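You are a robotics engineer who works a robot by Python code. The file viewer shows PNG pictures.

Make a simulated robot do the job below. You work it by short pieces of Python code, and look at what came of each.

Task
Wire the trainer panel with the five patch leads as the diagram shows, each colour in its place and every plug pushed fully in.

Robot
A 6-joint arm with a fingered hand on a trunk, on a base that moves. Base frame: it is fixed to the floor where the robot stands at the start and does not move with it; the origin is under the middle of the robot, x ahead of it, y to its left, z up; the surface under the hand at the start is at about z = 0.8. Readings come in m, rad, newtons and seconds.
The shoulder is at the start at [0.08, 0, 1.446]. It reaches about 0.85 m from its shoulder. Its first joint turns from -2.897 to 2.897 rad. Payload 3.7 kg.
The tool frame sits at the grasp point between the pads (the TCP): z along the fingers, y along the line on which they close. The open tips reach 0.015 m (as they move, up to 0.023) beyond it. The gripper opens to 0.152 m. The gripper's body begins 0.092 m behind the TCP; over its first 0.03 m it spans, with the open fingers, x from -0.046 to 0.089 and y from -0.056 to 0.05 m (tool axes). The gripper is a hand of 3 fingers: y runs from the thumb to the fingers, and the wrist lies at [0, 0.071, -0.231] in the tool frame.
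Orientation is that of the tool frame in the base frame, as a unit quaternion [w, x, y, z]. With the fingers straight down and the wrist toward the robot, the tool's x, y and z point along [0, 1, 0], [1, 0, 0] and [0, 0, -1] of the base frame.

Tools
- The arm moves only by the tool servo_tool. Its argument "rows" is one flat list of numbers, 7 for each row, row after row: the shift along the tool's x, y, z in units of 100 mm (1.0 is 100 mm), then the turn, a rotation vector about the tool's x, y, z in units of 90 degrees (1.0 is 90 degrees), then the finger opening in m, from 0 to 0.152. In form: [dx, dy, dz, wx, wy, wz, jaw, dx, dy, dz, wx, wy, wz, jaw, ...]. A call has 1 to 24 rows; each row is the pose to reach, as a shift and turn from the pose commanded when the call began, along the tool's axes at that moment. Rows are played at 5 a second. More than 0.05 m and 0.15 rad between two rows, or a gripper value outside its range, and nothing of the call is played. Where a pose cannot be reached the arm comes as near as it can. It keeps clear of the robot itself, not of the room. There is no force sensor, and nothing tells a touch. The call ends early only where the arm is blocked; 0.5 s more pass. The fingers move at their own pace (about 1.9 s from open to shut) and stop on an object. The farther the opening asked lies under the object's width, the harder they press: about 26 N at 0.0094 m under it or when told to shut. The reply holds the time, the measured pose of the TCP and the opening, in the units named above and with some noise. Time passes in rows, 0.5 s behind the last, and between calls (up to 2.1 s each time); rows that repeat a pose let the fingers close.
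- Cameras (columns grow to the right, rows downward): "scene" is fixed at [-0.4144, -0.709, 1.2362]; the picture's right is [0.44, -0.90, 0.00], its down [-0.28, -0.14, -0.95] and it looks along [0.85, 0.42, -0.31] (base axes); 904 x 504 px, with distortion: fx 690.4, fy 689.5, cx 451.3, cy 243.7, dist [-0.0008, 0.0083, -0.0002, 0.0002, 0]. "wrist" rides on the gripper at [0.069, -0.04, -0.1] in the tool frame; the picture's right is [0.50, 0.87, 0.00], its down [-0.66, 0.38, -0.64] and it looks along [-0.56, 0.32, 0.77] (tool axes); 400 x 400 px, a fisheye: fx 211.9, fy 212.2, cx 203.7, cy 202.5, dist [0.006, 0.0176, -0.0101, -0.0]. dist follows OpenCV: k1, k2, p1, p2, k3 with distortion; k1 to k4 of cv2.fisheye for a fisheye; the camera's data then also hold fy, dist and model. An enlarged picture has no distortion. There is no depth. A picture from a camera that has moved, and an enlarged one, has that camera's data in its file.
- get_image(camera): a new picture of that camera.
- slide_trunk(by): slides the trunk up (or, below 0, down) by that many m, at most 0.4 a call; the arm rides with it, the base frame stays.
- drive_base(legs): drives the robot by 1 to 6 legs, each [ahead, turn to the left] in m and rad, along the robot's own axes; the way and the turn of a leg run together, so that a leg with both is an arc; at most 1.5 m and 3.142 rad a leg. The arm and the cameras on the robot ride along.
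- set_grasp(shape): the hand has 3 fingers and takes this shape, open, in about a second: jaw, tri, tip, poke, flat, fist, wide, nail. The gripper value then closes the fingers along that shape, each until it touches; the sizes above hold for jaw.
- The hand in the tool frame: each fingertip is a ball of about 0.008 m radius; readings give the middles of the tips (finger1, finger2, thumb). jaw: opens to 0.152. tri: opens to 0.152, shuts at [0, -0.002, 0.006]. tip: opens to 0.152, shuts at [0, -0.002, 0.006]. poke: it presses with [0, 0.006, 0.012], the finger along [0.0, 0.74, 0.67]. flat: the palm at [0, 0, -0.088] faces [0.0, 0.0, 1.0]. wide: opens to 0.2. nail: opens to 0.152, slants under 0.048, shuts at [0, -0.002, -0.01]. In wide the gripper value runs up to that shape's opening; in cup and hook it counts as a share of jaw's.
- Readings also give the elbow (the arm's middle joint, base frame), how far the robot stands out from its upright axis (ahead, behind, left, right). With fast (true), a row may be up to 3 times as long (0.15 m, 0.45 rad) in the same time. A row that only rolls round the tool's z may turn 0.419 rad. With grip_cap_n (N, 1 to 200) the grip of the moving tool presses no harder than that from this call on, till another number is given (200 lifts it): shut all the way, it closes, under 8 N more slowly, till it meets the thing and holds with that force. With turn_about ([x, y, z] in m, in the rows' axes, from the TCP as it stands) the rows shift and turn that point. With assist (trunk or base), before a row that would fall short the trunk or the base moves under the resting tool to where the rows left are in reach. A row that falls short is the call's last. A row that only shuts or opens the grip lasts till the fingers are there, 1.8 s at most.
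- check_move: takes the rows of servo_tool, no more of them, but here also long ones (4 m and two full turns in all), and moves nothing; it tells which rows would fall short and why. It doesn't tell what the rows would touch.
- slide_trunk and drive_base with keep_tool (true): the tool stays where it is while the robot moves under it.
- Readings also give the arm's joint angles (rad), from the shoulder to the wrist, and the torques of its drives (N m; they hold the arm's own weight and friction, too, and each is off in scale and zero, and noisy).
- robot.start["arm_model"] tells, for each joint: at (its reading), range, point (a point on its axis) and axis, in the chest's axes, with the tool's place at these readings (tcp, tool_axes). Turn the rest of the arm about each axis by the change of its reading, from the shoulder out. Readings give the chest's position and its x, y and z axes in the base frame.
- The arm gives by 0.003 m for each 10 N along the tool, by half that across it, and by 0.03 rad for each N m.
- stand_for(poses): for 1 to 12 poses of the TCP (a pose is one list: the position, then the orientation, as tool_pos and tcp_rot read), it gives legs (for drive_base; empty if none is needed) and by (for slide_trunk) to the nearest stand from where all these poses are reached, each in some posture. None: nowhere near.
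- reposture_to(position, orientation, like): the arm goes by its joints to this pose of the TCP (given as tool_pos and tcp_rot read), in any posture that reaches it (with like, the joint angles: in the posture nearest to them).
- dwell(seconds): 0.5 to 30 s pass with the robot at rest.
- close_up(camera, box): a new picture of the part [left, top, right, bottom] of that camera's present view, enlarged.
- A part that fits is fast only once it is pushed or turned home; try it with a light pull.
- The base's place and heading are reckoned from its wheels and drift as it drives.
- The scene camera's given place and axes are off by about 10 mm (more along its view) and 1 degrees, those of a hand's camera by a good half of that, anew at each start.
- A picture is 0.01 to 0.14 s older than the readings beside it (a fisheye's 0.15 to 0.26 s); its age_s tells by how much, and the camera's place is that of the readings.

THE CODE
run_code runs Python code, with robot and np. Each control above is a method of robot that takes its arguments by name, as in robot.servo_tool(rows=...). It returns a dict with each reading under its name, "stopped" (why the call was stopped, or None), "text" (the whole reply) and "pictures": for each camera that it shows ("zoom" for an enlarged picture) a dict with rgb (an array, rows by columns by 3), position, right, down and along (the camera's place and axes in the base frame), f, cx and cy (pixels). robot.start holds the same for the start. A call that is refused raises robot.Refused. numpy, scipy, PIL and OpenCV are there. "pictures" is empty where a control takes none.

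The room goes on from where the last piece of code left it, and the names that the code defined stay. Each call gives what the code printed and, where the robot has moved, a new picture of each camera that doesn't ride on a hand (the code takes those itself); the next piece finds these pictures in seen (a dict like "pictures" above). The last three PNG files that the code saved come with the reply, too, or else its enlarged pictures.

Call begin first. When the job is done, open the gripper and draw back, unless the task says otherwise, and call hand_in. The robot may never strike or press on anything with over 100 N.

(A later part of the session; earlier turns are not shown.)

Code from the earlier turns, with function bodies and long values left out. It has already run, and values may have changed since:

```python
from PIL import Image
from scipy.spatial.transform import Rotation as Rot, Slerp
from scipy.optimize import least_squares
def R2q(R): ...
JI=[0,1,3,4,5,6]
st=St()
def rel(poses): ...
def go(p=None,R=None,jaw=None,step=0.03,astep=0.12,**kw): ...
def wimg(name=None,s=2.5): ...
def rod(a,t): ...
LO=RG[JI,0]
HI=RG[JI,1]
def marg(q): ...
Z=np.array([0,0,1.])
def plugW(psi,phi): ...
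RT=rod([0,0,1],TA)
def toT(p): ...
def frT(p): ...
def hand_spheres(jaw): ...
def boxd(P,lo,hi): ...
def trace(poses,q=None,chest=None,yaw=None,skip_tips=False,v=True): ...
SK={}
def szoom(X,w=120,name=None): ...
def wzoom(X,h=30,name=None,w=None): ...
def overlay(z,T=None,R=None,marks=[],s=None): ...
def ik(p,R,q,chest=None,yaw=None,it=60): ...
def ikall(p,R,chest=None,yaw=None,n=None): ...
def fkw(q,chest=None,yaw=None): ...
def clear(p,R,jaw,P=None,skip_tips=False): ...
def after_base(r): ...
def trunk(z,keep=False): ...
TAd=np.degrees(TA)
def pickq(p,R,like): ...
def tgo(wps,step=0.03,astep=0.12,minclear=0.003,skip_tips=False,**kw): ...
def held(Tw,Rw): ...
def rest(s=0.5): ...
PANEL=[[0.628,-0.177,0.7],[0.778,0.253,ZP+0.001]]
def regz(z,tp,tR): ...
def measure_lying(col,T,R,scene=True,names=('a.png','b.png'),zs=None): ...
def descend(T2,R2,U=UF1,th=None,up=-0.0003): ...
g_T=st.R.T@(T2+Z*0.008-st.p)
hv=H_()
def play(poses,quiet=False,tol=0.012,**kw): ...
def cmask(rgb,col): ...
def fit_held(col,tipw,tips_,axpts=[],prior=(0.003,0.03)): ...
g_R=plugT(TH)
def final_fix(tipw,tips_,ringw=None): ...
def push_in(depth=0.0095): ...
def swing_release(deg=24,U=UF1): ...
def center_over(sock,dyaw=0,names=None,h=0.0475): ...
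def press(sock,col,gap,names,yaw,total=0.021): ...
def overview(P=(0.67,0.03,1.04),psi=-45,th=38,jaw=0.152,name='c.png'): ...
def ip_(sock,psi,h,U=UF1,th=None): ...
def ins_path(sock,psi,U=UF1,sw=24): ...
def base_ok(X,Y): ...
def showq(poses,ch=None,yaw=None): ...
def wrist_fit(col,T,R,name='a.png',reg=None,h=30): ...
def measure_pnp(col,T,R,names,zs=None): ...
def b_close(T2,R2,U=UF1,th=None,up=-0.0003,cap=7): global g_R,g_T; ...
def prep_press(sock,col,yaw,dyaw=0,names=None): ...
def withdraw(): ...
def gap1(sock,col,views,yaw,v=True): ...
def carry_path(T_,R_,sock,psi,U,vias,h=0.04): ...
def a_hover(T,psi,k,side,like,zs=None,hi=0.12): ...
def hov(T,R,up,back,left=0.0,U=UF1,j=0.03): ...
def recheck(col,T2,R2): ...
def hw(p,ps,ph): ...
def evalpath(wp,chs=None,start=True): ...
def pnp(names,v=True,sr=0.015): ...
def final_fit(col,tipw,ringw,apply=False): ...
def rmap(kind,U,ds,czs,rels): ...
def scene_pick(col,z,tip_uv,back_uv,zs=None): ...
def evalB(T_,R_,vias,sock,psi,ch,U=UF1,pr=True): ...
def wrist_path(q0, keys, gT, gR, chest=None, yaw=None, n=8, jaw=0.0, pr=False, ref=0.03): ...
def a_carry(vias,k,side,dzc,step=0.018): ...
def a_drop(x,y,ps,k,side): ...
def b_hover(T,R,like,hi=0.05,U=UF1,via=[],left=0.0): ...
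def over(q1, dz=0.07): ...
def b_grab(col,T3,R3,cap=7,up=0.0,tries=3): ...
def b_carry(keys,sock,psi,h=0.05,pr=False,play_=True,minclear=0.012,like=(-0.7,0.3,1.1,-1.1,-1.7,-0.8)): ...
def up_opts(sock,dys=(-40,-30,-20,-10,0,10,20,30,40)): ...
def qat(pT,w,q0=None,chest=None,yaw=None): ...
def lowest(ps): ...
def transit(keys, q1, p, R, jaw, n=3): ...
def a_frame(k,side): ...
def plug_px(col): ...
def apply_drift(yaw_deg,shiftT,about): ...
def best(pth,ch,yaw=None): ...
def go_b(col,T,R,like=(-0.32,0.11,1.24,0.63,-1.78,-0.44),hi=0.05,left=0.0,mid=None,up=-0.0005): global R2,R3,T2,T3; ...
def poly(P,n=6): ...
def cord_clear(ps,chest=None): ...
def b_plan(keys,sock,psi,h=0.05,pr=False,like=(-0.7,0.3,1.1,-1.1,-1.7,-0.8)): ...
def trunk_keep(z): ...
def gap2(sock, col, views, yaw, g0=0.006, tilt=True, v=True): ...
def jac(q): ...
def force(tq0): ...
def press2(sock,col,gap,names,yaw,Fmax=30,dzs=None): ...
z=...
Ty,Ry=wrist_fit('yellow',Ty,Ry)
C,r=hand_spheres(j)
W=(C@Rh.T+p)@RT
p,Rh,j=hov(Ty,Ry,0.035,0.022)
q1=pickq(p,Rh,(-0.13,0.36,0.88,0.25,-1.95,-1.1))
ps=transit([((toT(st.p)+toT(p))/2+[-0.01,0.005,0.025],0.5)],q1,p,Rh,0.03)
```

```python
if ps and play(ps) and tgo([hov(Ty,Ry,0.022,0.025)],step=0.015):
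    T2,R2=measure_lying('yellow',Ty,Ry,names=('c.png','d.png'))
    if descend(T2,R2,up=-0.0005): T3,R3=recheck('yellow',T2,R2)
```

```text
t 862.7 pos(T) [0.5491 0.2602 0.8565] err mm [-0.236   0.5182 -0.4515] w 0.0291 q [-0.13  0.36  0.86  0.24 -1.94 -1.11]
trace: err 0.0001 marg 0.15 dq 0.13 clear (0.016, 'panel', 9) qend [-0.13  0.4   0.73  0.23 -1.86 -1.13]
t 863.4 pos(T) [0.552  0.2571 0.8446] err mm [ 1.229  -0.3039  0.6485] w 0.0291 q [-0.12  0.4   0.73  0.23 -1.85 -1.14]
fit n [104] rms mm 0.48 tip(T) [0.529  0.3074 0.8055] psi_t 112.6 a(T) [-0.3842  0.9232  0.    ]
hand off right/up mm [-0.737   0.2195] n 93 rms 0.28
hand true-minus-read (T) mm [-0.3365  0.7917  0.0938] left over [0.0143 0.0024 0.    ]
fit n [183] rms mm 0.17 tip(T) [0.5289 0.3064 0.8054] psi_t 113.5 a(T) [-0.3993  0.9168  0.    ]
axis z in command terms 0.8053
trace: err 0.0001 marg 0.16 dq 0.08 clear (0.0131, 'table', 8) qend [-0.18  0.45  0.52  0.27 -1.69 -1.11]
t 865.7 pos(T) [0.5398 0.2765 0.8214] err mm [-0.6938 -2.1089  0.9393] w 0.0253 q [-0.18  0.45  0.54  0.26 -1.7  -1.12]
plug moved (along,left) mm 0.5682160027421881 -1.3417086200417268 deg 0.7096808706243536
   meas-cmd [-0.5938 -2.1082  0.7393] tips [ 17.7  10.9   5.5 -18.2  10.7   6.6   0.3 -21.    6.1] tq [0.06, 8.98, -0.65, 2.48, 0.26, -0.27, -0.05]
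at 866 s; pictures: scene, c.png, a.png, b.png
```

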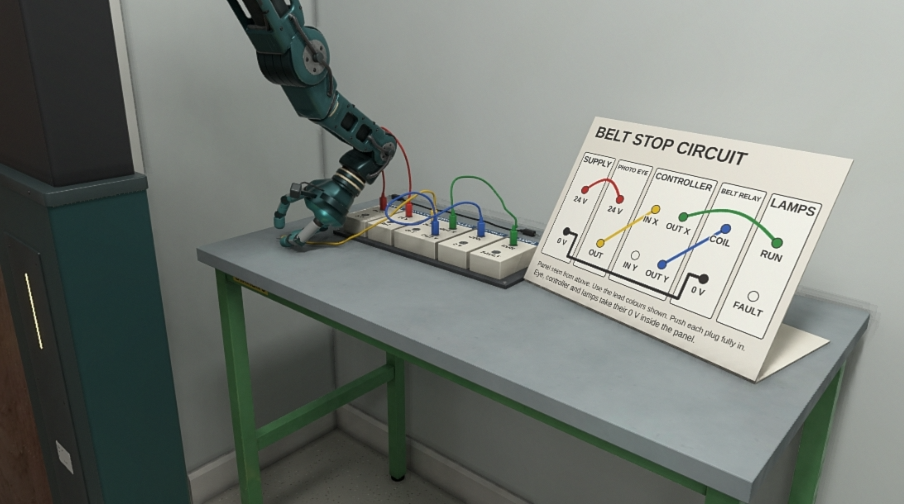

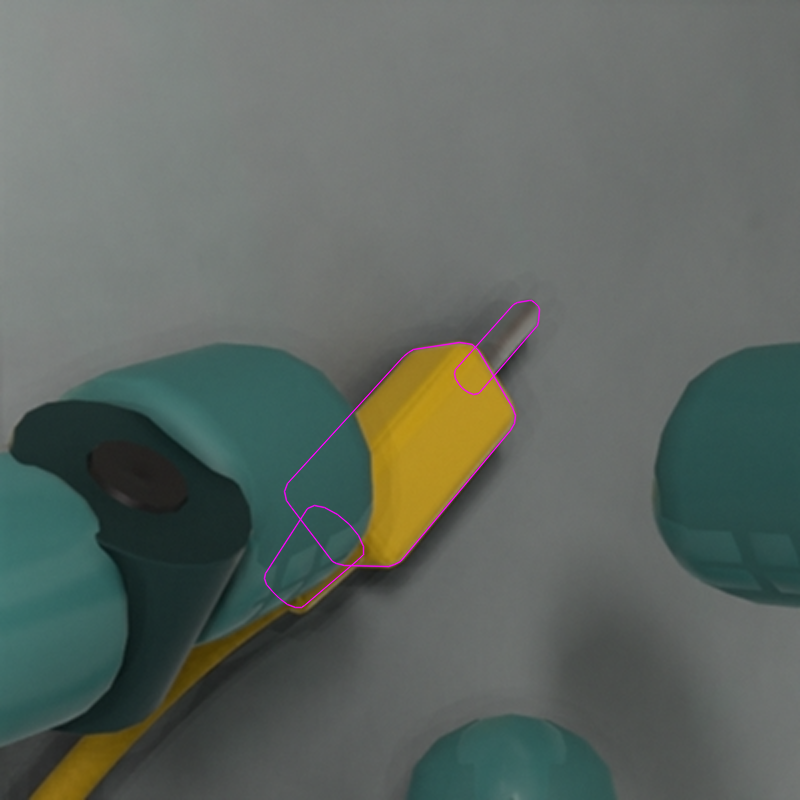

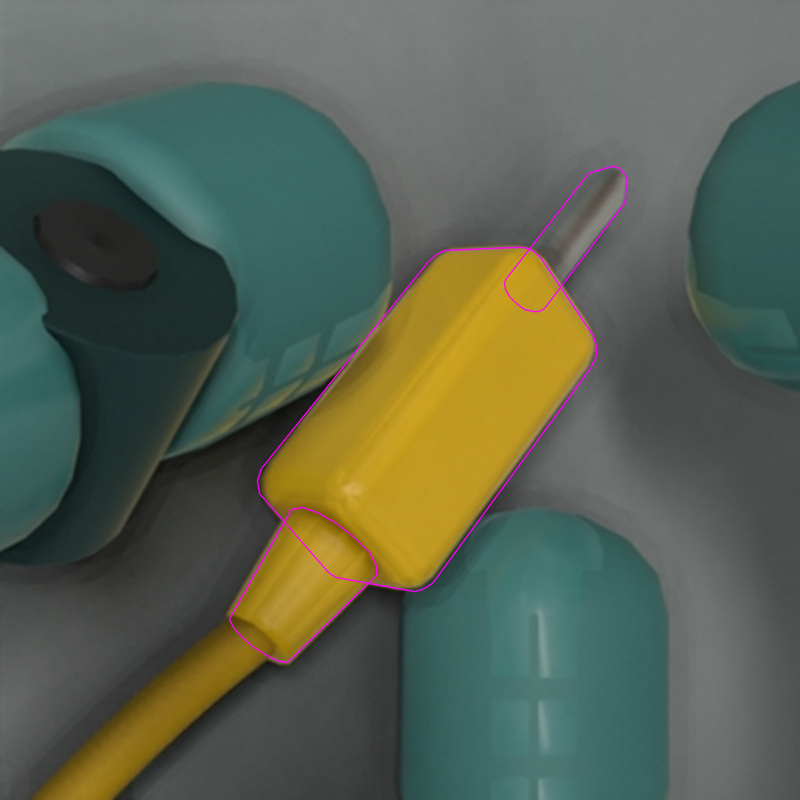

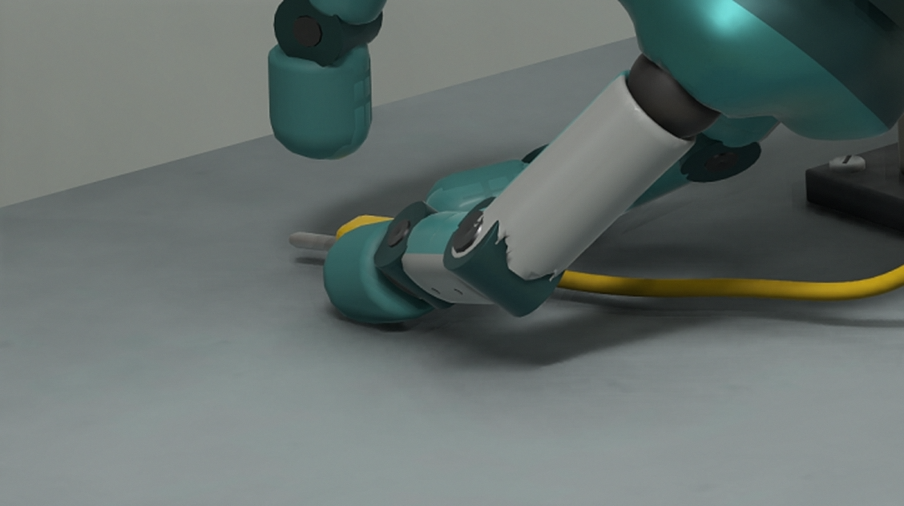

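```python
ok=b_grab('yellow',T3,R3,up=-0.0005); print(ok)
```

```text
tips [ 11.3   5.9   2.6 -11.5   7.5   6.3  -0.1 -15.7   4.5]
t 868.7 pos(T) [0.5417 0.2772 0.8185] err mm [-0.2405 -0.6906  0.6988] w 0.0198 q [-0.18  0.51  0.39  0.26 -1.62 -1.14]
tips [ 11.3   5.9   2.6 -11.5   7.5   6.3  -0.3 -14.5   4.5]
  r3 8.3 tips [  7.1   4.4   1.2 -11.2   7.1   3.4  -0.3 -14.5   4.5]
  r3 7.8 tips [  6.6   4.2   0.9 -11.2   7.1   3.4  -0.3 -14.5   4.5]
  r3 7.8 tips [  6.6   4.2   0.9 -11.2   7.1   3.4  -0.3 -14.5   4.5]
  r3 7.8 tips [  6.6   4.2   0.9 -11.2   7.1   3.4  -0.3 -14.5   4.5]
side distance 0.02421941370058326
plug moved (along,left) mm 1.1595897023052288 0.9235211104686114 deg 2.7217419259059454
   meas-cmd [ 1.361  -0.2346 -1.3607] tips [ 16.9   9.4   5.1 -18.5   9.7   5.7  -0.3 -20.4   6.6] tq [-0.23, 10.52, 0.31, 2.08, 0.21, -0.41, -0.08]
tips [ 11.4   5.4   3.3 -13.8   7.2   3.7   0.4 -15.1   5.4]
t 876.1 pos(T) [0.5398 0.2774 0.8183] err mm [-0.9714 -0.9102  0.2988] w 0.019 q [-0.19  0.62  0.17  0.23 -1.52 -1.2 ]
tips [  9.9   5.9   3.9 -12.1   6.3   4.8   0.4 -15.1   5.4]
  r3 5.9 tips [  5.6   2.1   2.6 -12.1   6.3   4.8   1.  -13.9   5. ]
side distance 0.02407675227267997
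STOP None [ 0.0002 -0.0011 -0.0091] [ 0.0016 -0.0026  0.0045] ['out of reach, approached as far as the arm can: row 1 (row 1: joint 3 at its end (1 is at the shoulder); short by 0.005 m and 0.0 rad)']
   meas-cmd [-0.2007  0.0986  0.    ] tips [  5.2   3.1   1.6 -12.1   6.3   4.8   1.  -13.9   5. ] tq [0.05, 11.15, 0.49, 2.03, 0.45, -0.52, -0.13]
True
at 879 s; pictures: scene, a.png, b.png
```

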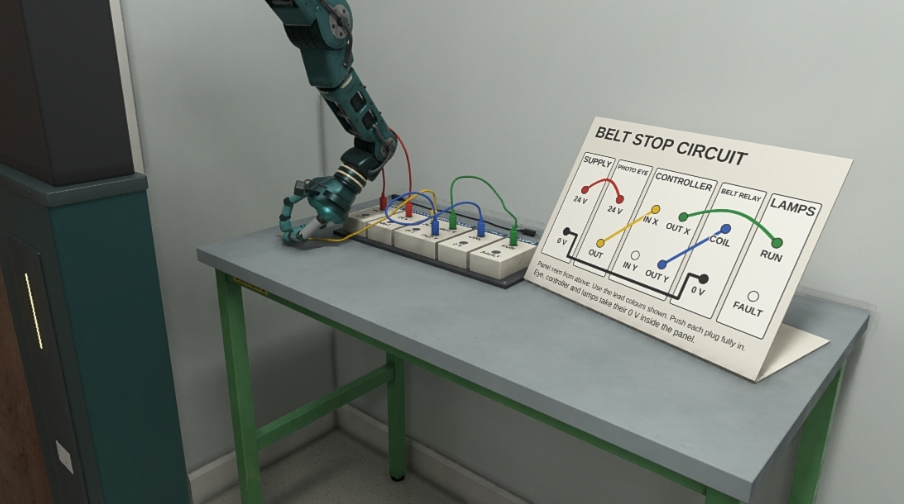

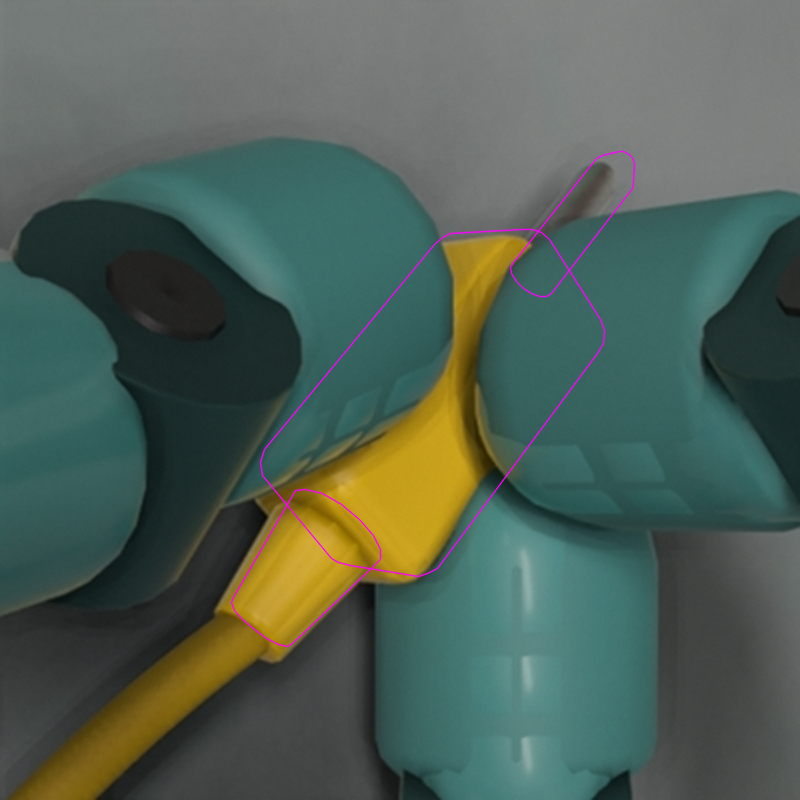

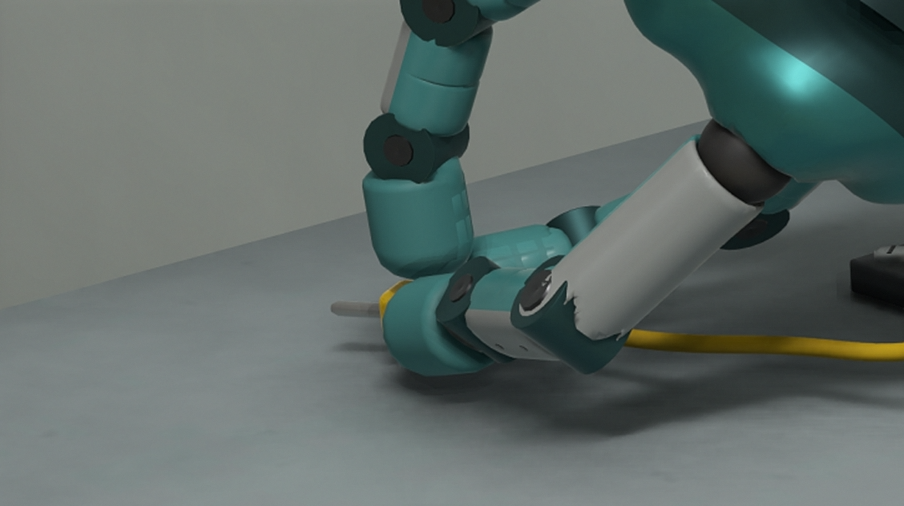

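```python
print(st.q, st.q[JI], toT(st.p), st.chest)
q=st.q[JI].copy()
for q3 in np.arange(0.0,0.8,0.1):
    qq=q.copy(); qq[2]=q3; p,R,P=fkw(qq); print(round(q3,2), round(float(np.linalg.norm(P[4]-P[1])),4))
for dz in (0,0.005,0.01,0.02,0.04): print(dz,[np.round(s,2) for s in ikall(st.p+Z*dz,st.R)])
print(robot.check_move(rows=rel([(st.p+Z*0.01,st.R,0.0),(st.p+Z*0.02,st.R,0.0),(st.p+Z*0.04,st.R,0.0)]))['text'])
```

```text
[-0.194  0.689  0.     0.021  0.236 -1.442 -1.216] [-0.194  0.689  0.021  0.236 -1.442 -1.216] [0.541  0.2776 0.8249] [0.2243 0.0351 1.4568]
0.0 0.603
0.1 0.6058
0.2 0.6071
0.3 0.6069
0.4 0.6052
0.5 0.602
0.6 0.5973
0.7 0.5911
0 [array([-0.2 ,  0.5 ,  0.46,  0.23, -1.69, -1.16])]
0.005 [array([-0.2 ,  0.46,  0.56,  0.24, -1.74, -1.15])]
0.01 [array([-0.2 ,  0.44,  0.63,  0.24, -1.79, -1.13])]
0.02 [array([-0.2 ,  0.4 ,  0.74,  0.24, -1.86, -1.12])]
0.04 [array([-0.2 ,  0.35,  0.91,  0.25, -1.98, -1.08])]
would fall short: row 1, 2, 3 (row 1: joint 3 at its end (1 is at the shoulder); short by 0.009 m and 0.0 rad; another posture of the arm reaches the last pose; with assist the robot looks for a place from which the rows are in reach)
fingertips at the last pose, as now bent (base frame): [[0.594, 0.124, 0.869], [0.607, 0.121, 0.857], [0.583, 0.116, 0.857]]
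at 879 s; pictures: scene
```

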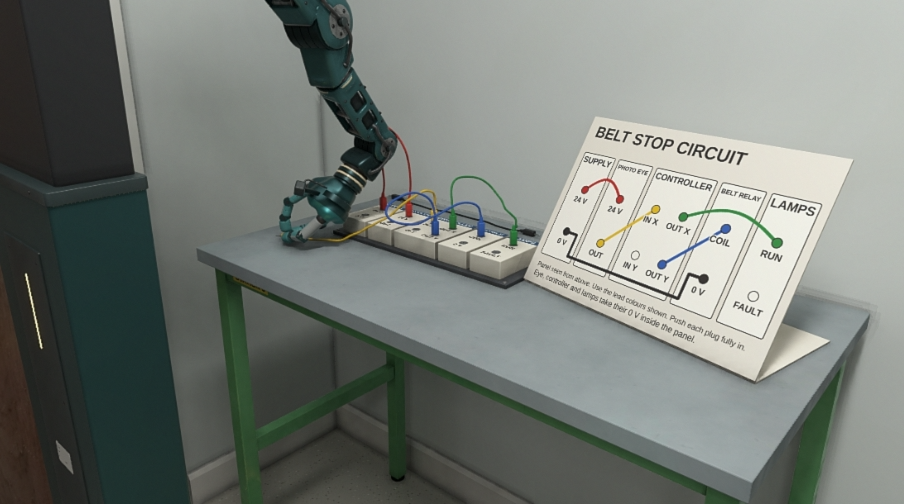

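```python
trunk(1.4765); print(st.q[JI], st.tips.ravel()*1000)
p1=st.p+Z*0.015; q1=ikall(p1,st.R)[0]; q0=st.q[JI].copy(); print(q1)
for t in np.linspace(0,1,6):
    p,R,P=fkw(q0+(q1-q0)*t); print(np.round(toT(p),4),clear(p,R,0.0,P))
like=np.zeros(7); like[JI]=q1; print(like, R2q(st.R))
```

```text
base(T) [0.2118 0.0955 0.    ] yaw_t -0.7 chest z 1.4777 tcp(T) [0.5415 0.2787 0.8443] stopped None
[-0.194  0.689  0.021  0.236 -1.442 -1.216] [  5.2   3.1   1.6 -12.1   6.3   4.8   1.  -13.9   5. ]
[-0.1956  0.4191  0.677   0.2411 -1.8143 -1.1244]
[0.5415 0.2783 0.8456] (0.0303, 'panel', 9)
[0.545  0.2795 0.8447] (0.0268, 'panel', 9)
[0.5467 0.2802 0.8457] (0.0256, 'panel', 9)
[0.5467 0.2803 0.8485] (0.0268, 'panel', 9)
[0.545  0.2798 0.8531] (0.0306, 'panel', 9)
[0.5415 0.2787 0.8593] (0.037, 'panel', 9)
[-0.1956  0.4191  0.      0.677   0.2411 -1.8143 -1.1244] [np.float64(-0.2542967280691078), np.float64(0.3671061835016467), np.float64(0.8203829252370243), np.float64(0.3571247402627612)]
at 880 s; pictures: scene
```

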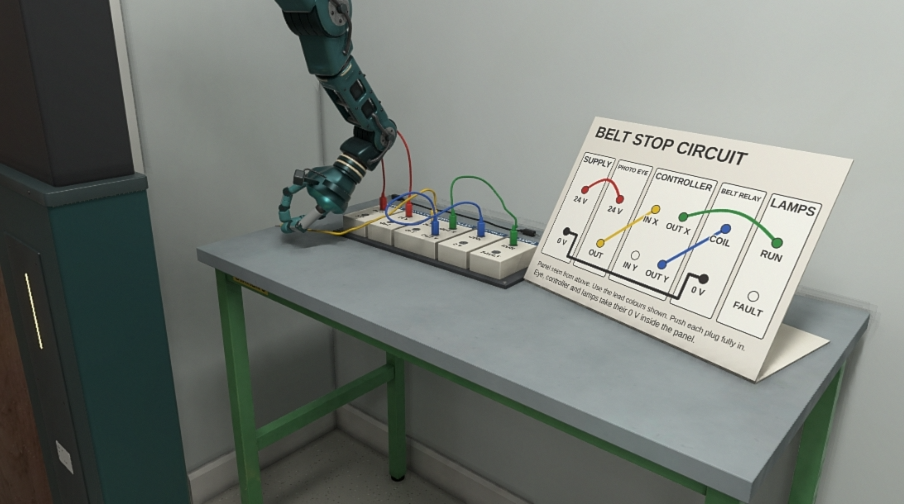

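```python
r=robot.reposture_to(position=[float(x) for x in p1],orientation=[float(x) for x in R2q(st.R)],like=[float(x) for x in like]); j_=st.jaw; after_base(r); st.jaw=0.0
print(r['text'][:300]); print(st.q[JI], st.tips.ravel()*1000)
rest(); zw=regz(wzoom(st.p+st.R@(g_T-g_R[:,0]*0.03),45),st.p,st.R); Image.fromarray(overlay(zw,st.p+st.R@g_T,st.R@g_R)).save('a.png'); szoom(frT([0.6,0.15,0.88]),300,'b.png')
for psi in (135,145,155,165,175):
    Rv=plugW(psi+TAd,90); r_=[]
    for h in (0.04,-0.009):
        pe=held(SK['POUT']+Z*h,Rv); r_.append([(np.round(s,2).tolist(),round(float(marg(s)),2)) for s in ikall(pe[0],pe[1])])
    print(psi,r_)
```

```text
base(T) [0.2118 0.0955 0.    ] yaw_t -0.7 chest z 1.4777 tcp(T) [0.5421 0.2847 0.8592] stopped None
time_s: 881.6
tool_pos: [0.5965, 0.1249, 0.8592]
tcp_rot: [-0.253, 0.37, 0.819, 0.358]
width: 0.0153
shape: jaw
fingertips: [[0.0052, 0.0031, 0.0016], [-0.011, 0.007, 0.0039], [0.0, -0.0149, 0.0062]]
joint angles: [-0.209, 0.424, 0.0, 0.672, 0.25, -1.813, -1.112]
joint torques: [0.02, 10.57, -0.31, 
[-0.209  0.424  0.672  0.25  -1.813 -1.112] [  5.2   3.1   1.6 -11.    7.    3.9   0.  -14.9   6.2]
135 [[([-0.62, 0.24, 1.15, -1.04, -1.92, -0.57], 0.09)], [([-0.62, 0.33, 0.81, -0.98, -1.79, -0.35], 0.22)]]
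145 [[([-0.63, 0.13, 1.31, -1.1, -1.8, -0.69], 0.21)], [([-0.63, 0.2, 1.01, -1.07, -1.69, -0.49], 0.32)]]
155 [[([-0.62, 0.03, 1.43, -1.14, -1.64, -0.8], 0.37)], [([-0.62, 0.08, 1.17, -1.14, -1.55, -0.61], 0.46)]]
165 [[([-0.58, -0.07, 1.54, -1.16, -1.45, -0.89], 0.55)], [([-0.58, -0.02, 1.29, -1.19, -1.38, -0.7], 0.63)]]
175 [[([-0.51, -0.15, 1.62, -1.16, -1.23, -0.99], 0.78)], [([-0.51, -0.1, 1.38, -1.23, -1.16, -0.79], 0.85)]]
at 882 s; pictures: scene, a.png, b.png
```

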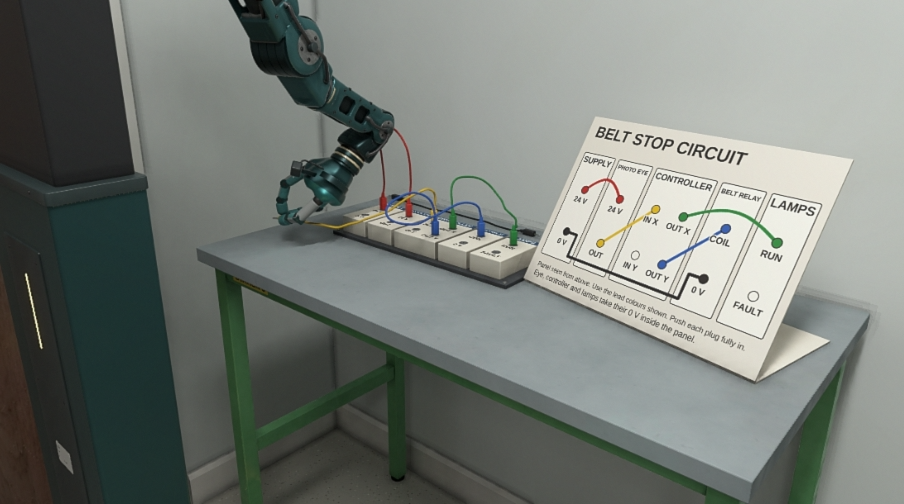

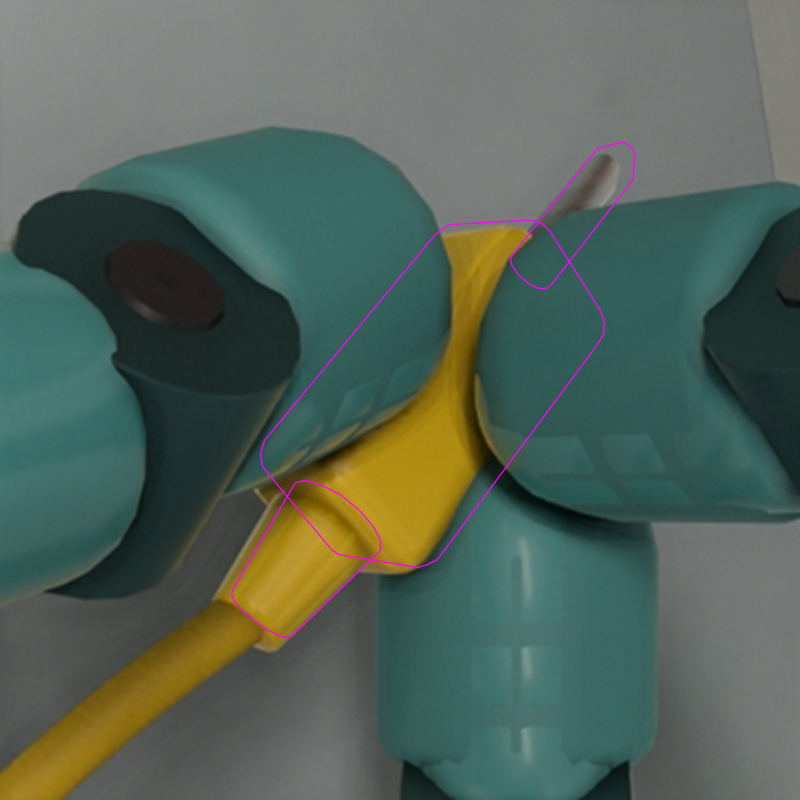

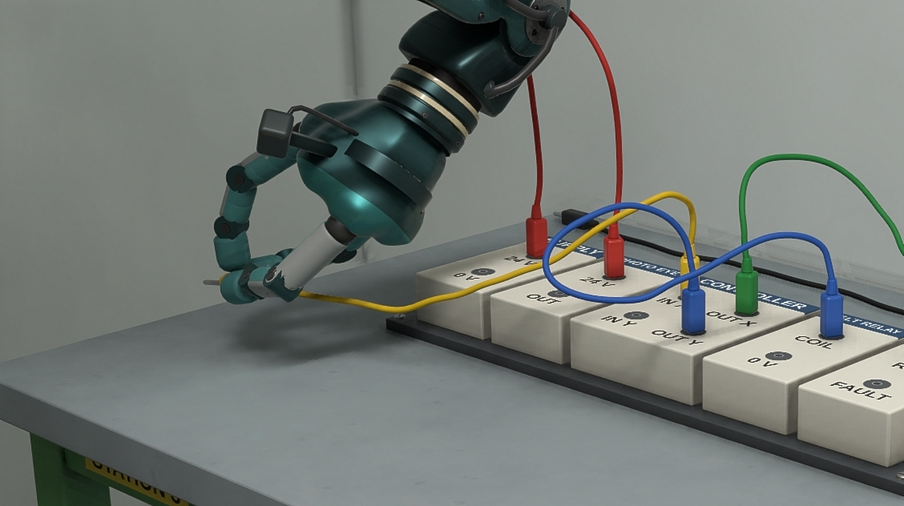

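```python
out=b_plan([((0.535,0.275,0.875),0.12),((0.565,0.215,0.94),0.5),((0.65,0.135,0.955),0.92)],'POUT',150,h=0.04,like=(-0.62,0.08,1.37,-1.12,-1.72,-0.75),pr=True)
if out: print(robot.check_move(rows=rel(out[::3]+[out[-1]]))['text'])
```

```text
[0.54 0.28 0.86] err 0.001 [-0.27  0.64  0.3   0.15 -1.8  -1.09] a [-0.54  0.84 -0.06] n [0.1  0.14 0.98] (0.0452, 'panel', 9)
   [0.54 0.28 0.88] err 0.016 [-0.32  0.66  0.3   0.09 -1.79 -1.07] a [-0.59  0.79 -0.13] n [0.06 0.2  0.98] (0.0443, 'panel', 9)
   [0.54 0.26 0.89] err 0.035 [-0.37  0.69  0.3  -0.03 -1.79 -1.04] a [-0.65  0.71 -0.25] n [-0.04  0.3   0.95] (0.0397, 'panel', 9)
   [0.56 0.23 0.93] err 0.077 [-0.49  0.73  0.3  -0.32 -1.77 -0.96] a [-0.71  0.47 -0.52] n [-0.29  0.48  0.83] (0.0216, 'panel', 7)
   [0.56 0.21 0.94] err 0.093 [-0.53  0.73  0.3  -0.44 -1.76 -0.93] a [-0.71  0.36 -0.61] n [-0.39  0.53  0.76] (0.0192, 'panel', 6)
   [0.59 0.19 0.94] err 0.092 [-0.54  0.73  0.3  -0.61 -1.75 -0.88] a [-0.65  0.21 -0.73] n [-0.51  0.59  0.63] (0.0165, 'panel', 6)
   [0.63 0.15 0.95] err 0.084 [-0.56  0.7   0.3  -0.9  -1.73 -0.81] a [-0.52 -0.05 -0.85] n [-0.68  0.62  0.39] (0.0313, 'panel', 0)
   [0.65 0.14 0.96] err 0.078 [-0.56  0.69  0.3  -1.01 -1.73 -0.78] a [-0.46 -0.15 -0.87] n [-0.74  0.61  0.29] (0.0383, 'panel', 0)
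   [0.66 0.13 0.94] err 0.060 [-0.58  0.67  0.3  -1.06 -1.73 -0.77] a [-0.44 -0.2  -0.87] n [-0.77  0.59  0.26] (0.0364, 'panel', 0)
   [0.67 0.13 0.91] err 0.029 [-0.6   0.63  0.3  -1.12 -1.72 -0.75] a [-0.41 -0.28 -0.87] n [-0.81  0.55  0.21] (0.0336, 'panel', 0)
trace: err 0.0002 marg 0.20 dq 1.07 clear (0.0144, 'panel', 6) qend [-0.63  0.08  1.37 -1.12 -1.72 -0.75]
rows 36
   red (-0.018, 'row', 5, 'sphere', 21, [0.73, 0.21, 1.03])
   blue (0.06, 'row', 36, 'sphere', 19, [0.56, 0.04, 0.91])
   green (0.106, 'row', 33, 'sphere', 13, [0.74, 0.03, 0.93])
at 882 s; pictures: none, as the robot has not moved
```

```python
def c_pose(pt,psi,pitch,roll=0,ref=0.03):
    Rw=plugW(psi+TAd,pitch)@rod(np.array([1.,0,0]),np.radians(roll)); return held(frT(pt)+Rw[:,0]*ref,Rw)
for pt in ((0.535,0.27,0.87),(0.55,0.24,0.91),(0.58,0.2,0.945),(0.62,0.16,0.955),(0.66,0.135,0.95)):
    print(pt)
    for pitch in (15,30,45,60,75,90):
        s=''
        for psi in (115,130,145,160):
            p,R,j=c_pose(pt,psi,pitch); S=[x for x in ikall(p,R) if x[4]<0 and abs(x[3])<1.6]
            s+=' | %d:'%psi+(' '.join('%5.2f'%v for v in S[0][2:]) if S else '        ---            ')
        print('  ',pitch,s)
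```

```text
(0.535, 0.27, 0.87)
   15  | 115:        ---             | 130:        ---             | 145: 1.00 -0.13 -2.00 -1.28 | 160: 0.91 -0.24 -1.93 -1.47
   30  | 115:        ---             | 130:        ---             | 145:        ---             | 160: 1.25 -0.37 -1.99 -1.33
   45  | 115:        ---             | 130:        ---             | 145:        ---             | 160: 1.42 -0.52 -1.98 -1.15
   60  | 115:        ---             | 130:        ---             | 145:        ---             | 160: 1.46 -0.67 -1.98 -0.92
   75  | 115:        ---             | 130:        ---             | 145:        ---             | 160: 1.38 -0.81 -1.99 -0.65
   90  | 115:        ---             | 130:        ---             | 145:        ---             | 160:        ---            
(0.55, 0.24, 0.91)
   15  | 115:        ---             | 130:        ---             | 145:        ---             | 160:        ---            
   30  | 115:        ---             | 130:        ---             | 145:        ---             | 160:        ---            
   45  | 115:        ---             | 130:        ---             | 145:        ---             | 160:        ---            
   60  | 115:        ---             | 130:        ---             | 145:        ---             | 160:        ---            
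   75  | 115:        ---             | 130:        ---             | 145:        ---             | 160:        ---            
   90  | 115:        ---             | 130:        ---             | 145:        ---             | 160:        ---            
(0.58, 0.2, 0.945)
   15  | 115:        ---             | 130:        ---             | 145:        ---             | 160:        ---            
   30  | 115:        ---             | 130:        ---             | 145:        ---             | 160:        ---            
   45  | 115:        ---             | 130:        ---             | 145:        ---             | 160:        ---            
   60  | 115:        ---             | 130:        ---             | 145:        ---             | 160:        ---            
   75  | 115:        ---             | 130:        ---             | 145:        ---             | 160: 1.80 -0.97 -1.98 -1.08
   90  | 115:        ---             | 130:        ---             | 145:        ---             | 160: 1.69 -1.13 -1.98 -0.79
(0.62, 0.16, 0.955)
   15  | 115:        ---             | 130:        ---             | 145:        ---             | 160:        ---            
   30  | 115:        ---             | 130:        ---             | 145:        ---             | 160:        ---            
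   45  | 115:        ---             | 130:        ---             | 145:        ---             | 160:        ---            
   60  | 115:        ---             | 130:        ---             | 145:        ---             | 160: 1.81 -0.82 -1.92 -1.49
   75  | 115:        ---             | 130:        ---             | 145:        ---             | 160: 1.83 -0.98 -1.84 -1.23
   90  | 115:        ---             | 130:        ---             | 145:        ---             | 160: 1.75 -1.16 -1.81 -0.92
(0.66, 0.135, 0.95)
   15  | 115:        ---             | 130:        ---             | 145: 0.75 -0.34 -1.98 -1.67 | 160: 0.73 -0.44 -1.89 -1.86
   30  | 115:        ---             | 130:        ---             | 145:        ---             | 160: 1.24 -0.55 -1.96 -1.83
   45  | 115:        ---             | 130:        ---             | 145:        ---             | 160: 1.53 -0.67 -1.91 -1.72
   60  | 115:        ---             | 130:        ---             | 145: 1.59 -0.80 -1.98 -1.33 | 160: 1.70 -0.80 -1.81 -1.54
   75  | 115:        ---             | 130:        ---             | 145: 1.61 -0.97 -1.92 -1.11 | 160: 1.75 -0.96 -1.71 -1.29
   90  | 115:        ---             | 130:        ---             | 145: 1.51 -1.14 -1.90 -0.83 | 160: 1.68 -1.15 -1.65 -0.97
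at 882 s; pictures: none, as the robot has not moved
```

```python
def free_path(q0,q1,pts,gT=None,gR=None,n=30,jaw=0.0,pr=True,ref=0.03,q5min=-1.93,shares=None):
    gT=g_T if gT is None else gT; gR=g_R if gR is None else gR; gm=gT-gR[:,0]*ref
    def cen(q): p,R,P=fkw(q); return p+R@gm
    C=np.array([cen(q0)]+[frT(x) for x in pts]+[cen(q1)]); L=np.r_[0,np.cumsum(np.linalg.norm(np.diff(C,axis=0),axis=1))]; L/=L[-1]
    sh=L if shares is None else np.r_[0,shares,1]
    lo=LO+0.08; hi=HI-0.08; lo[2]=0.45; lo[4]=min(q5min,q0[4],q1[4])-1e-3; q=np.array(q0); Q=[]; out=[]
    for t in np.linspace(0,1,n+1)[1:]:
        c=np.array([np.interp(t,L,C[:,i]) for i in range(3)]); qb=q0+(q1-q0)*np.interp(t,L,sh)
        s=least_squares(lambda x:np.r_[(cen(x)-c)*200,(x-qb)*[0.3,0.3,0.5,1,1,1]],np.clip(q,lo+1e-6,hi-1e-6),bounds=(lo,hi)); q=s.x; Q.append(q)
        p,R,P=fkw(q); out.append((p,R,jaw)); Rw=R@gR
        if pr and len(Q)%4==0: print('  ',np.round(toT(cen(q)),3),np.round(q,2),'a',np.round(toT(Rw[:,0]),2),'n',np.round(toT(Rw[:,2]),2),clear(p,R,jaw,P))
    return out,np.array(Q)
def b_plan2(pts,sock,psi,like,h=0.04,shares=None,n=32):
    hv.Rv=plugW(psi+TAd,90); pe=held(SK[sock]+Z*h,hv.Rv); qe=pickq(pe[0],pe[1],like); q0=ik(st.p,st.R,st.q[JI])[0]
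    out,Q=free_path(q0,qe,pts,shares=shares,n=n); out[-1]=pe; me,mm,dj,w,q=trace(out); cord_clear(out+[held(SK[sock]-Z*0.008,hv.Rv)])
    return out if me<0.003 and w[0]>0.012 and dj<0.3 else None
out=b_plan2([(0.53,0.275,0.875),(0.56,0.215,0.925),(0.64,0.14,0.94)],'POUT',152,(-0.62,0.08,1.37,-1.12,-1.72,-0.75),shares=[0.2,0.6,0.95])
if out: print(robot.check_move(rows=rel(out[::2]+[out[-1]]))['text'])
```

```text
[0.53  0.274 0.876] [-0.37  0.62  0.45  0.   -1.93 -1.14] a [-0.71  0.7  -0.13] n [0.05 0.23 0.97] (0.0608, 'panel', 9)
   [0.543 0.25  0.896] [-0.4   0.66  0.45 -0.19 -1.93 -1.42] a [-0.88  0.46 -0.11] n [-0.02  0.19  0.98] (0.0722, 'panel', 9)
   [0.555 0.226 0.916] [-0.55  0.7   0.45 -0.52 -1.93 -1.64] a [-0.98  0.02 -0.17] n [-0.16  0.29  0.94] (0.0879, 'panel', 7)
   [0.574 0.202 0.927] [-0.72  0.66  0.45 -0.87 -1.93 -1.65] a [-0.9  -0.34 -0.28] n [-0.41  0.44  0.79] (0.0878, 'panel', 7)
   [0.599 0.179 0.932] [-0.78  0.61  0.45 -1.11 -1.93 -1.51] a [-0.76 -0.52 -0.39] n [-0.64  0.5   0.59] (0.0812, 'panel', 7)
   [0.623 0.156 0.937] [-0.8   0.55  0.45 -1.29 -1.93 -1.34] a [-0.61 -0.63 -0.49] n [-0.8   0.48  0.37] (0.0804, 'panel', 7)
   [0.648 0.138 0.933] [-0.68 -0.05  1.6  -1.12 -1.74 -0.78] a [ 0.05  0.05 -1.  ] n [-0.89  0.45 -0.02] (0.075, 'panel', 0)
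   [0.673 0.131 0.912] [-0.62  0.06  1.4  -1.13 -1.69 -0.77] a [-0.  0. -1.] n [-0.88  0.47  0.  ] (0.0537, 'panel', 0)
trace: err 0.0002 marg 0.07 dq 1.15 clear (0.0424, 'panel', 9) qend [-0.62  0.06  1.4  -1.13 -1.69 -0.77]
   red (-0.007, 'row', 2, 'sphere', 21, [0.73, 0.21, 1.03])
   blue (0.056, 'row', 32, 'sphere', 19, [0.56, 0.04, 0.91])
   green (0.113, 'row', 31, 'sphere', 13, [0.74, 0.03, 0.93])
at 882 s; pictures: none, as the robot has not moved
```

```python
q0=ik(st.p,st.R,st.q[JI])[0]; pe=held(SK['POUT']+Z*0.05,hv.Rv); qe=pickq(pe[0],pe[1],(-0.62,0.08,1.37,-1.12,-1.72,-0.75))
def showjp(qs,n=5):
    gm=g_T-g_R[:,0]*0.03
    for a,b in zip(qs[:-1],qs[1:]):
        for t in np.linspace(0,1,n+1)[1:]:
            q=np.array(a)+(np.array(b)-np.array(a))*t; p,R,P=fkw(q); Rw=R@g_R; print(np.round(toT(p+R@gm),3),np.round(q,2),'a',np.round(toT(Rw[:,0]),2),'n',np.round(toT(Rw[:,2]),2),clear(p,R,0.0,P))
showjp([q0,qe],8); print()
qm=np.array([-0.42,0.2,1.3,-0.35,-1.95,-1.0]); qm2=np.array([-0.6,0.06,1.55,-1.0,-1.78,-0.85]); showjp([q0,qm,qm2,qe],4)
```

```text
[0.54  0.261 0.822] [-0.26  0.38  0.75  0.08 -1.79 -1.07] a [-0.53  0.83 -0.19] n [-0.11  0.15  0.98] (0.0207, 'table', 12)
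[0.547 0.233 0.807] [-0.31  0.34  0.85 -0.1  -1.78 -1.04] a [-0.57  0.73 -0.37] n [-0.23  0.29  0.93] (0.0047, 'table', 12)
[0.561 0.206 0.801] [-0.37  0.29  0.95 -0.27 -1.77 -1.  ] a [-0.57  0.62 -0.54] n [-0.37  0.4   0.84] (-0.0019, 'table', 12)
[0.582 0.181 0.805] [-0.42  0.24  1.05 -0.44 -1.75 -0.96] a [-0.52  0.49 -0.7 ] n [-0.51  0.48  0.72] (0.0014, 'table', 12)
[0.605 0.161 0.819] [-0.47  0.19  1.15 -0.62 -1.74 -0.92] a [-0.44  0.36 -0.83] n [-0.64  0.52  0.56] (-0.001, 'panel', 7)
[0.63  0.146 0.844] [-0.52  0.15  1.25 -0.79 -1.73 -0.88] a [-0.32  0.22 -0.92] n [-0.75  0.53  0.39] (-0.0046, 'panel', 6)
[0.653 0.136 0.879] [-0.57  0.1   1.35 -0.96 -1.72 -0.84] a [-0.17  0.1  -0.98] n [-0.84  0.51  0.2 ] (0.0235, 'panel', 0)
[0.673 0.131 0.922] [-0.62  0.05  1.45 -1.14 -1.71 -0.8 ] a [-0.  0. -1.] n [-0.88  0.47  0.  ] (0.0637, 'panel', 0)

[0.542 0.268 0.835] [-0.26  0.37  0.82  0.1  -1.84 -1.09] a [-0.53  0.83 -0.16] n [-0.11  0.13  0.99] (0.0334, 'table', 12)
[0.55  0.247 0.831] [-0.32  0.32  0.98 -0.05 -1.88 -1.06] a [-0.57  0.75 -0.33] n [-0.22  0.24  0.94] (0.0293, 'table', 12)
[0.562 0.228 0.836] [-0.37  0.26  1.14 -0.2  -1.91 -1.03] a [-0.56  0.67 -0.49] n [-0.35  0.35  0.87] (0.0334, 'panel', 8)
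[0.576 0.209 0.85 ] [-0.42  0.2   1.3  -0.35 -1.95 -1.  ] a [-0.51  0.58 -0.64] n [-0.47  0.43  0.77] (0.033, 'panel', 7)
[0.598 0.187 0.856] [-0.46  0.16  1.36 -0.51 -1.91 -0.96] a [-0.43  0.47 -0.77] n [-0.59  0.5   0.63] (0.0255, 'panel', 6)
[0.622 0.169 0.871] [-0.51  0.13  1.42 -0.68 -1.86 -0.92] a [-0.32  0.36 -0.88] n [-0.7   0.54  0.47] (0.0243, 'panel', 6)
[0.645 0.155 0.895] [-0.55  0.1   1.49 -0.84 -1.82 -0.89] a [-0.19  0.25 -0.95] n [-0.79  0.54  0.3 ] (0.0421, 'panel', 0)
[0.666 0.146 0.928] [-0.6   0.06  1.55 -1.   -1.78 -0.85] a [-0.04  0.14 -0.99] n [-0.85  0.52  0.11] (0.0713, 'panel', 0)
[0.668 0.142 0.926] [-0.61  0.06  1.52 -1.03 -1.76 -0.84] a [-0.03  0.11 -0.99] n [-0.86  0.51  0.08] (0.0691, 'panel', 0)
[0.67  0.138 0.925] [-0.61  0.06  1.5  -1.07 -1.74 -0.83] a [-0.02  0.07 -1.  ] n [-0.86  0.5   0.05] (0.0672, 'panel', 0)
[0.671 0.134 0.923] [-0.62  0.05  1.47 -1.1  -1.73 -0.82] a [-0.01  0.03 -1.  ] n [-0.87  0.49  0.03] (0.0654, 'panel', 0)
[0.673 0.131 0.922] [-0.62  0.05  1.45 -1.14 -1.71 -0.8 ] a [-0.  0. -1.] n [-0.88  0.47  0.  ] (0.0637, 'panel', 0)
at 882 s; pictures: none, as the robot has not moved
```

```python
def qvia(pt,w,q3=1.8):
    gm=g_T-g_R[:,0]*0.03
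    def f(x): p,R,P=fkw(np.r_[x,w]); return p+R@gm-frT(pt)
    s=least_squares(f,[-0.5,0.1,q3],bounds=([-2.8,-1.1,0.9],[2.8,2.1,2.5])); print('via err',round(float(np.linalg.norm(s.fun)),4)); return np.r_[s.x,w]
qa=np.array([-0.33,0.31,1.02,-0.05,-1.95,-1.1]); qb=qvia((0.57,0.225,0.885),(-0.4,-1.95,-1.0)); qc=qvia((0.635,0.16,0.945),(-0.9,-1.8,-0.9))
pe=held(SK['POUT']+Z*0.04,hv.Rv); qe=pickq(pe[0],pe[1],qe)
showjp([q0,qa,qb,qc,qe],3)
def jrows(qs,jaw=0.0,dp=0.015,dr=0.07):
    out=[]
    for a,b in zip(qs[:-1],qs[1:]):
        pa,Ra,_=fkw(a); pb,Rb,_=fkw(b); n=int(max(np.linalg.norm(pa-pb)/dp,np.linalg.norm(Rot.from_matrix(Ra.T@Rb).as_rotvec())/dr,np.abs(a-b).max()/0.08))+1
        for t in np.linspace(0,1,n+1)[1:]: p,R,P=fkw(a+(b-a)*t); out.append((p,R,jaw))
    return out
out=jrows([q0,qa,qb,qc,qe]); out[-1]=pe; trace(out); cord_clear(out+[held(SK['POUT']-Z*0.008,hv.Rv)]); print(len(out),robot.check_move(rows=rel(out[::2]+[out[-1]]))['text'])
```

```text
via err 0.0
via err 0.0
[0.538 0.275 0.843] [-0.25  0.39  0.78  0.15 -1.85 -1.11] a [-0.53  0.84 -0.09] n [-0.06  0.07  1.  ] (0.0391, 'panel', 9)
[0.537 0.263 0.842] [-0.29  0.35  0.9   0.05 -1.9  -1.1 ] a [-0.58  0.79 -0.19] n [-0.12  0.15  0.98] (0.0405, 'table', 12)
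[0.538 0.251 0.845] [-0.33  0.31  1.02 -0.05 -1.95 -1.1 ] a [-0.62  0.73 -0.29] n [-0.19  0.22  0.96] (0.0429, 'table', 12)
[0.549 0.242 0.847] [-0.39  0.22  1.23 -0.17 -1.95 -1.07] a [-0.59  0.67 -0.45] n [-0.36  0.28  0.89] (0.0441, 'table', 12)
[0.56  0.233 0.86 ] [-0.45  0.13  1.44 -0.28 -1.95 -1.03] a [-0.53  0.61 -0.59] n [-0.51  0.33  0.8 ] (0.0534, 'panel', 7)
[0.57  0.225 0.885] [-0.52  0.04  1.66 -0.4  -1.95 -1.  ] a [-0.43  0.56 -0.71] n [-0.65  0.35  0.68] (0.0666, 'panel', 6)
[0.593 0.2   0.896] [-0.55  0.01  1.71 -0.57 -1.9  -0.97] a [-0.32  0.47 -0.82] n [-0.74  0.41  0.53] (0.06, 'panel', 6)
[0.615 0.178 0.916] [-0.59 -0.03  1.76 -0.73 -1.85 -0.93] a [-0.19  0.37 -0.91] n [-0.82  0.45  0.35] (0.0692, 'panel', 0)
[0.635 0.16  0.945] [-0.62 -0.06  1.81 -0.9  -1.8  -0.9 ] a [-0.05  0.27 -0.96] n [-0.87  0.46  0.17] (0.0899, 'panel', 0)
[0.649 0.149 0.932] [-0.62 -0.02  1.67 -0.98 -1.76 -0.86] a [-0.03  0.18 -0.98] n [-0.87  0.48  0.11] (0.0756, 'panel', 0)
[0.661 0.139 0.921] [-0.62  0.02  1.53 -1.05 -1.73 -0.81] a [-0.01  0.09 -1.  ] n [-0.87  0.48  0.06] (0.0637, 'panel', 0)
[0.673 0.131 0.912] [-0.62  0.06  1.4  -1.13 -1.69 -0.77] a [-0.  0. -1.] n [-0.88  0.47  0.  ] (0.0537, 'panel', 0)
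trace: err 0.0000 marg 0.06 dq 0.08 clear (0.0379, 'panel', 9) qend [-0.62  0.06  1.4  -1.13 -1.69 -0.77]
   red (0.012, 'row', 0, 'sphere', 21, [0.73, 0.19, 1.02])
   blue (0.056, 'row', 29, 'sphere', 19, [0.56, 0.04, 0.91])
   green (0.113, 'row', 28, 'sphere', 13, [0.74, 0.03, 0.93])
29 every row is in reach
fingertips at the last pose, as now bent (base frame): [[0.67, -0.047, 0.909], [0.686, -0.046, 0.915], [0.67, -0.065, 0.915]]
at 882 s; pictures: scene
```

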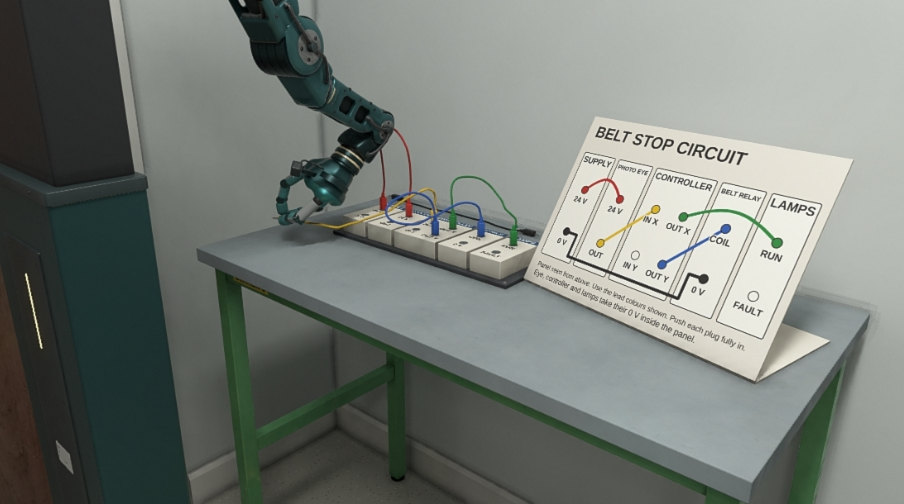

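```python
ok=play(out[:15]); szoom(frT([0.64,0.14,0.92]),300,'a.png'); print(st.tips.ravel()*1000)
if ok and st.r['width']>0.008:
    ok=play(out[15:]); rest(); print(st.tips.ravel()*1000); szoom(frT([0.68,0.12,0.93]),300,'b.png'); wimg('c.png',2)
```

```text
t 885.6 pos(T) [0.569  0.2197 0.899 ] err mm [-0.8134 -0.1357  1.6182] w 0.0145 q [-0.52  0.02  1.69 -0.46 -1.94 -1.  ]
[  5.2   3.1   1.6 -12.3   6.3   3.8   0.  -13.5   6. ]
t 889.0 pos(T) [0.6618 0.1371 0.9129] err mm [-0.0476 -0.1868 -1.3369] w 0.0141 q [-0.62  0.05  1.41 -1.13 -1.68 -0.78]
[  5.5   2.4   0.1 -12.3   6.3   3.8   0.  -14.4   5.1]
at 889 s; pictures: scene, a.png, b.png, c.png
```

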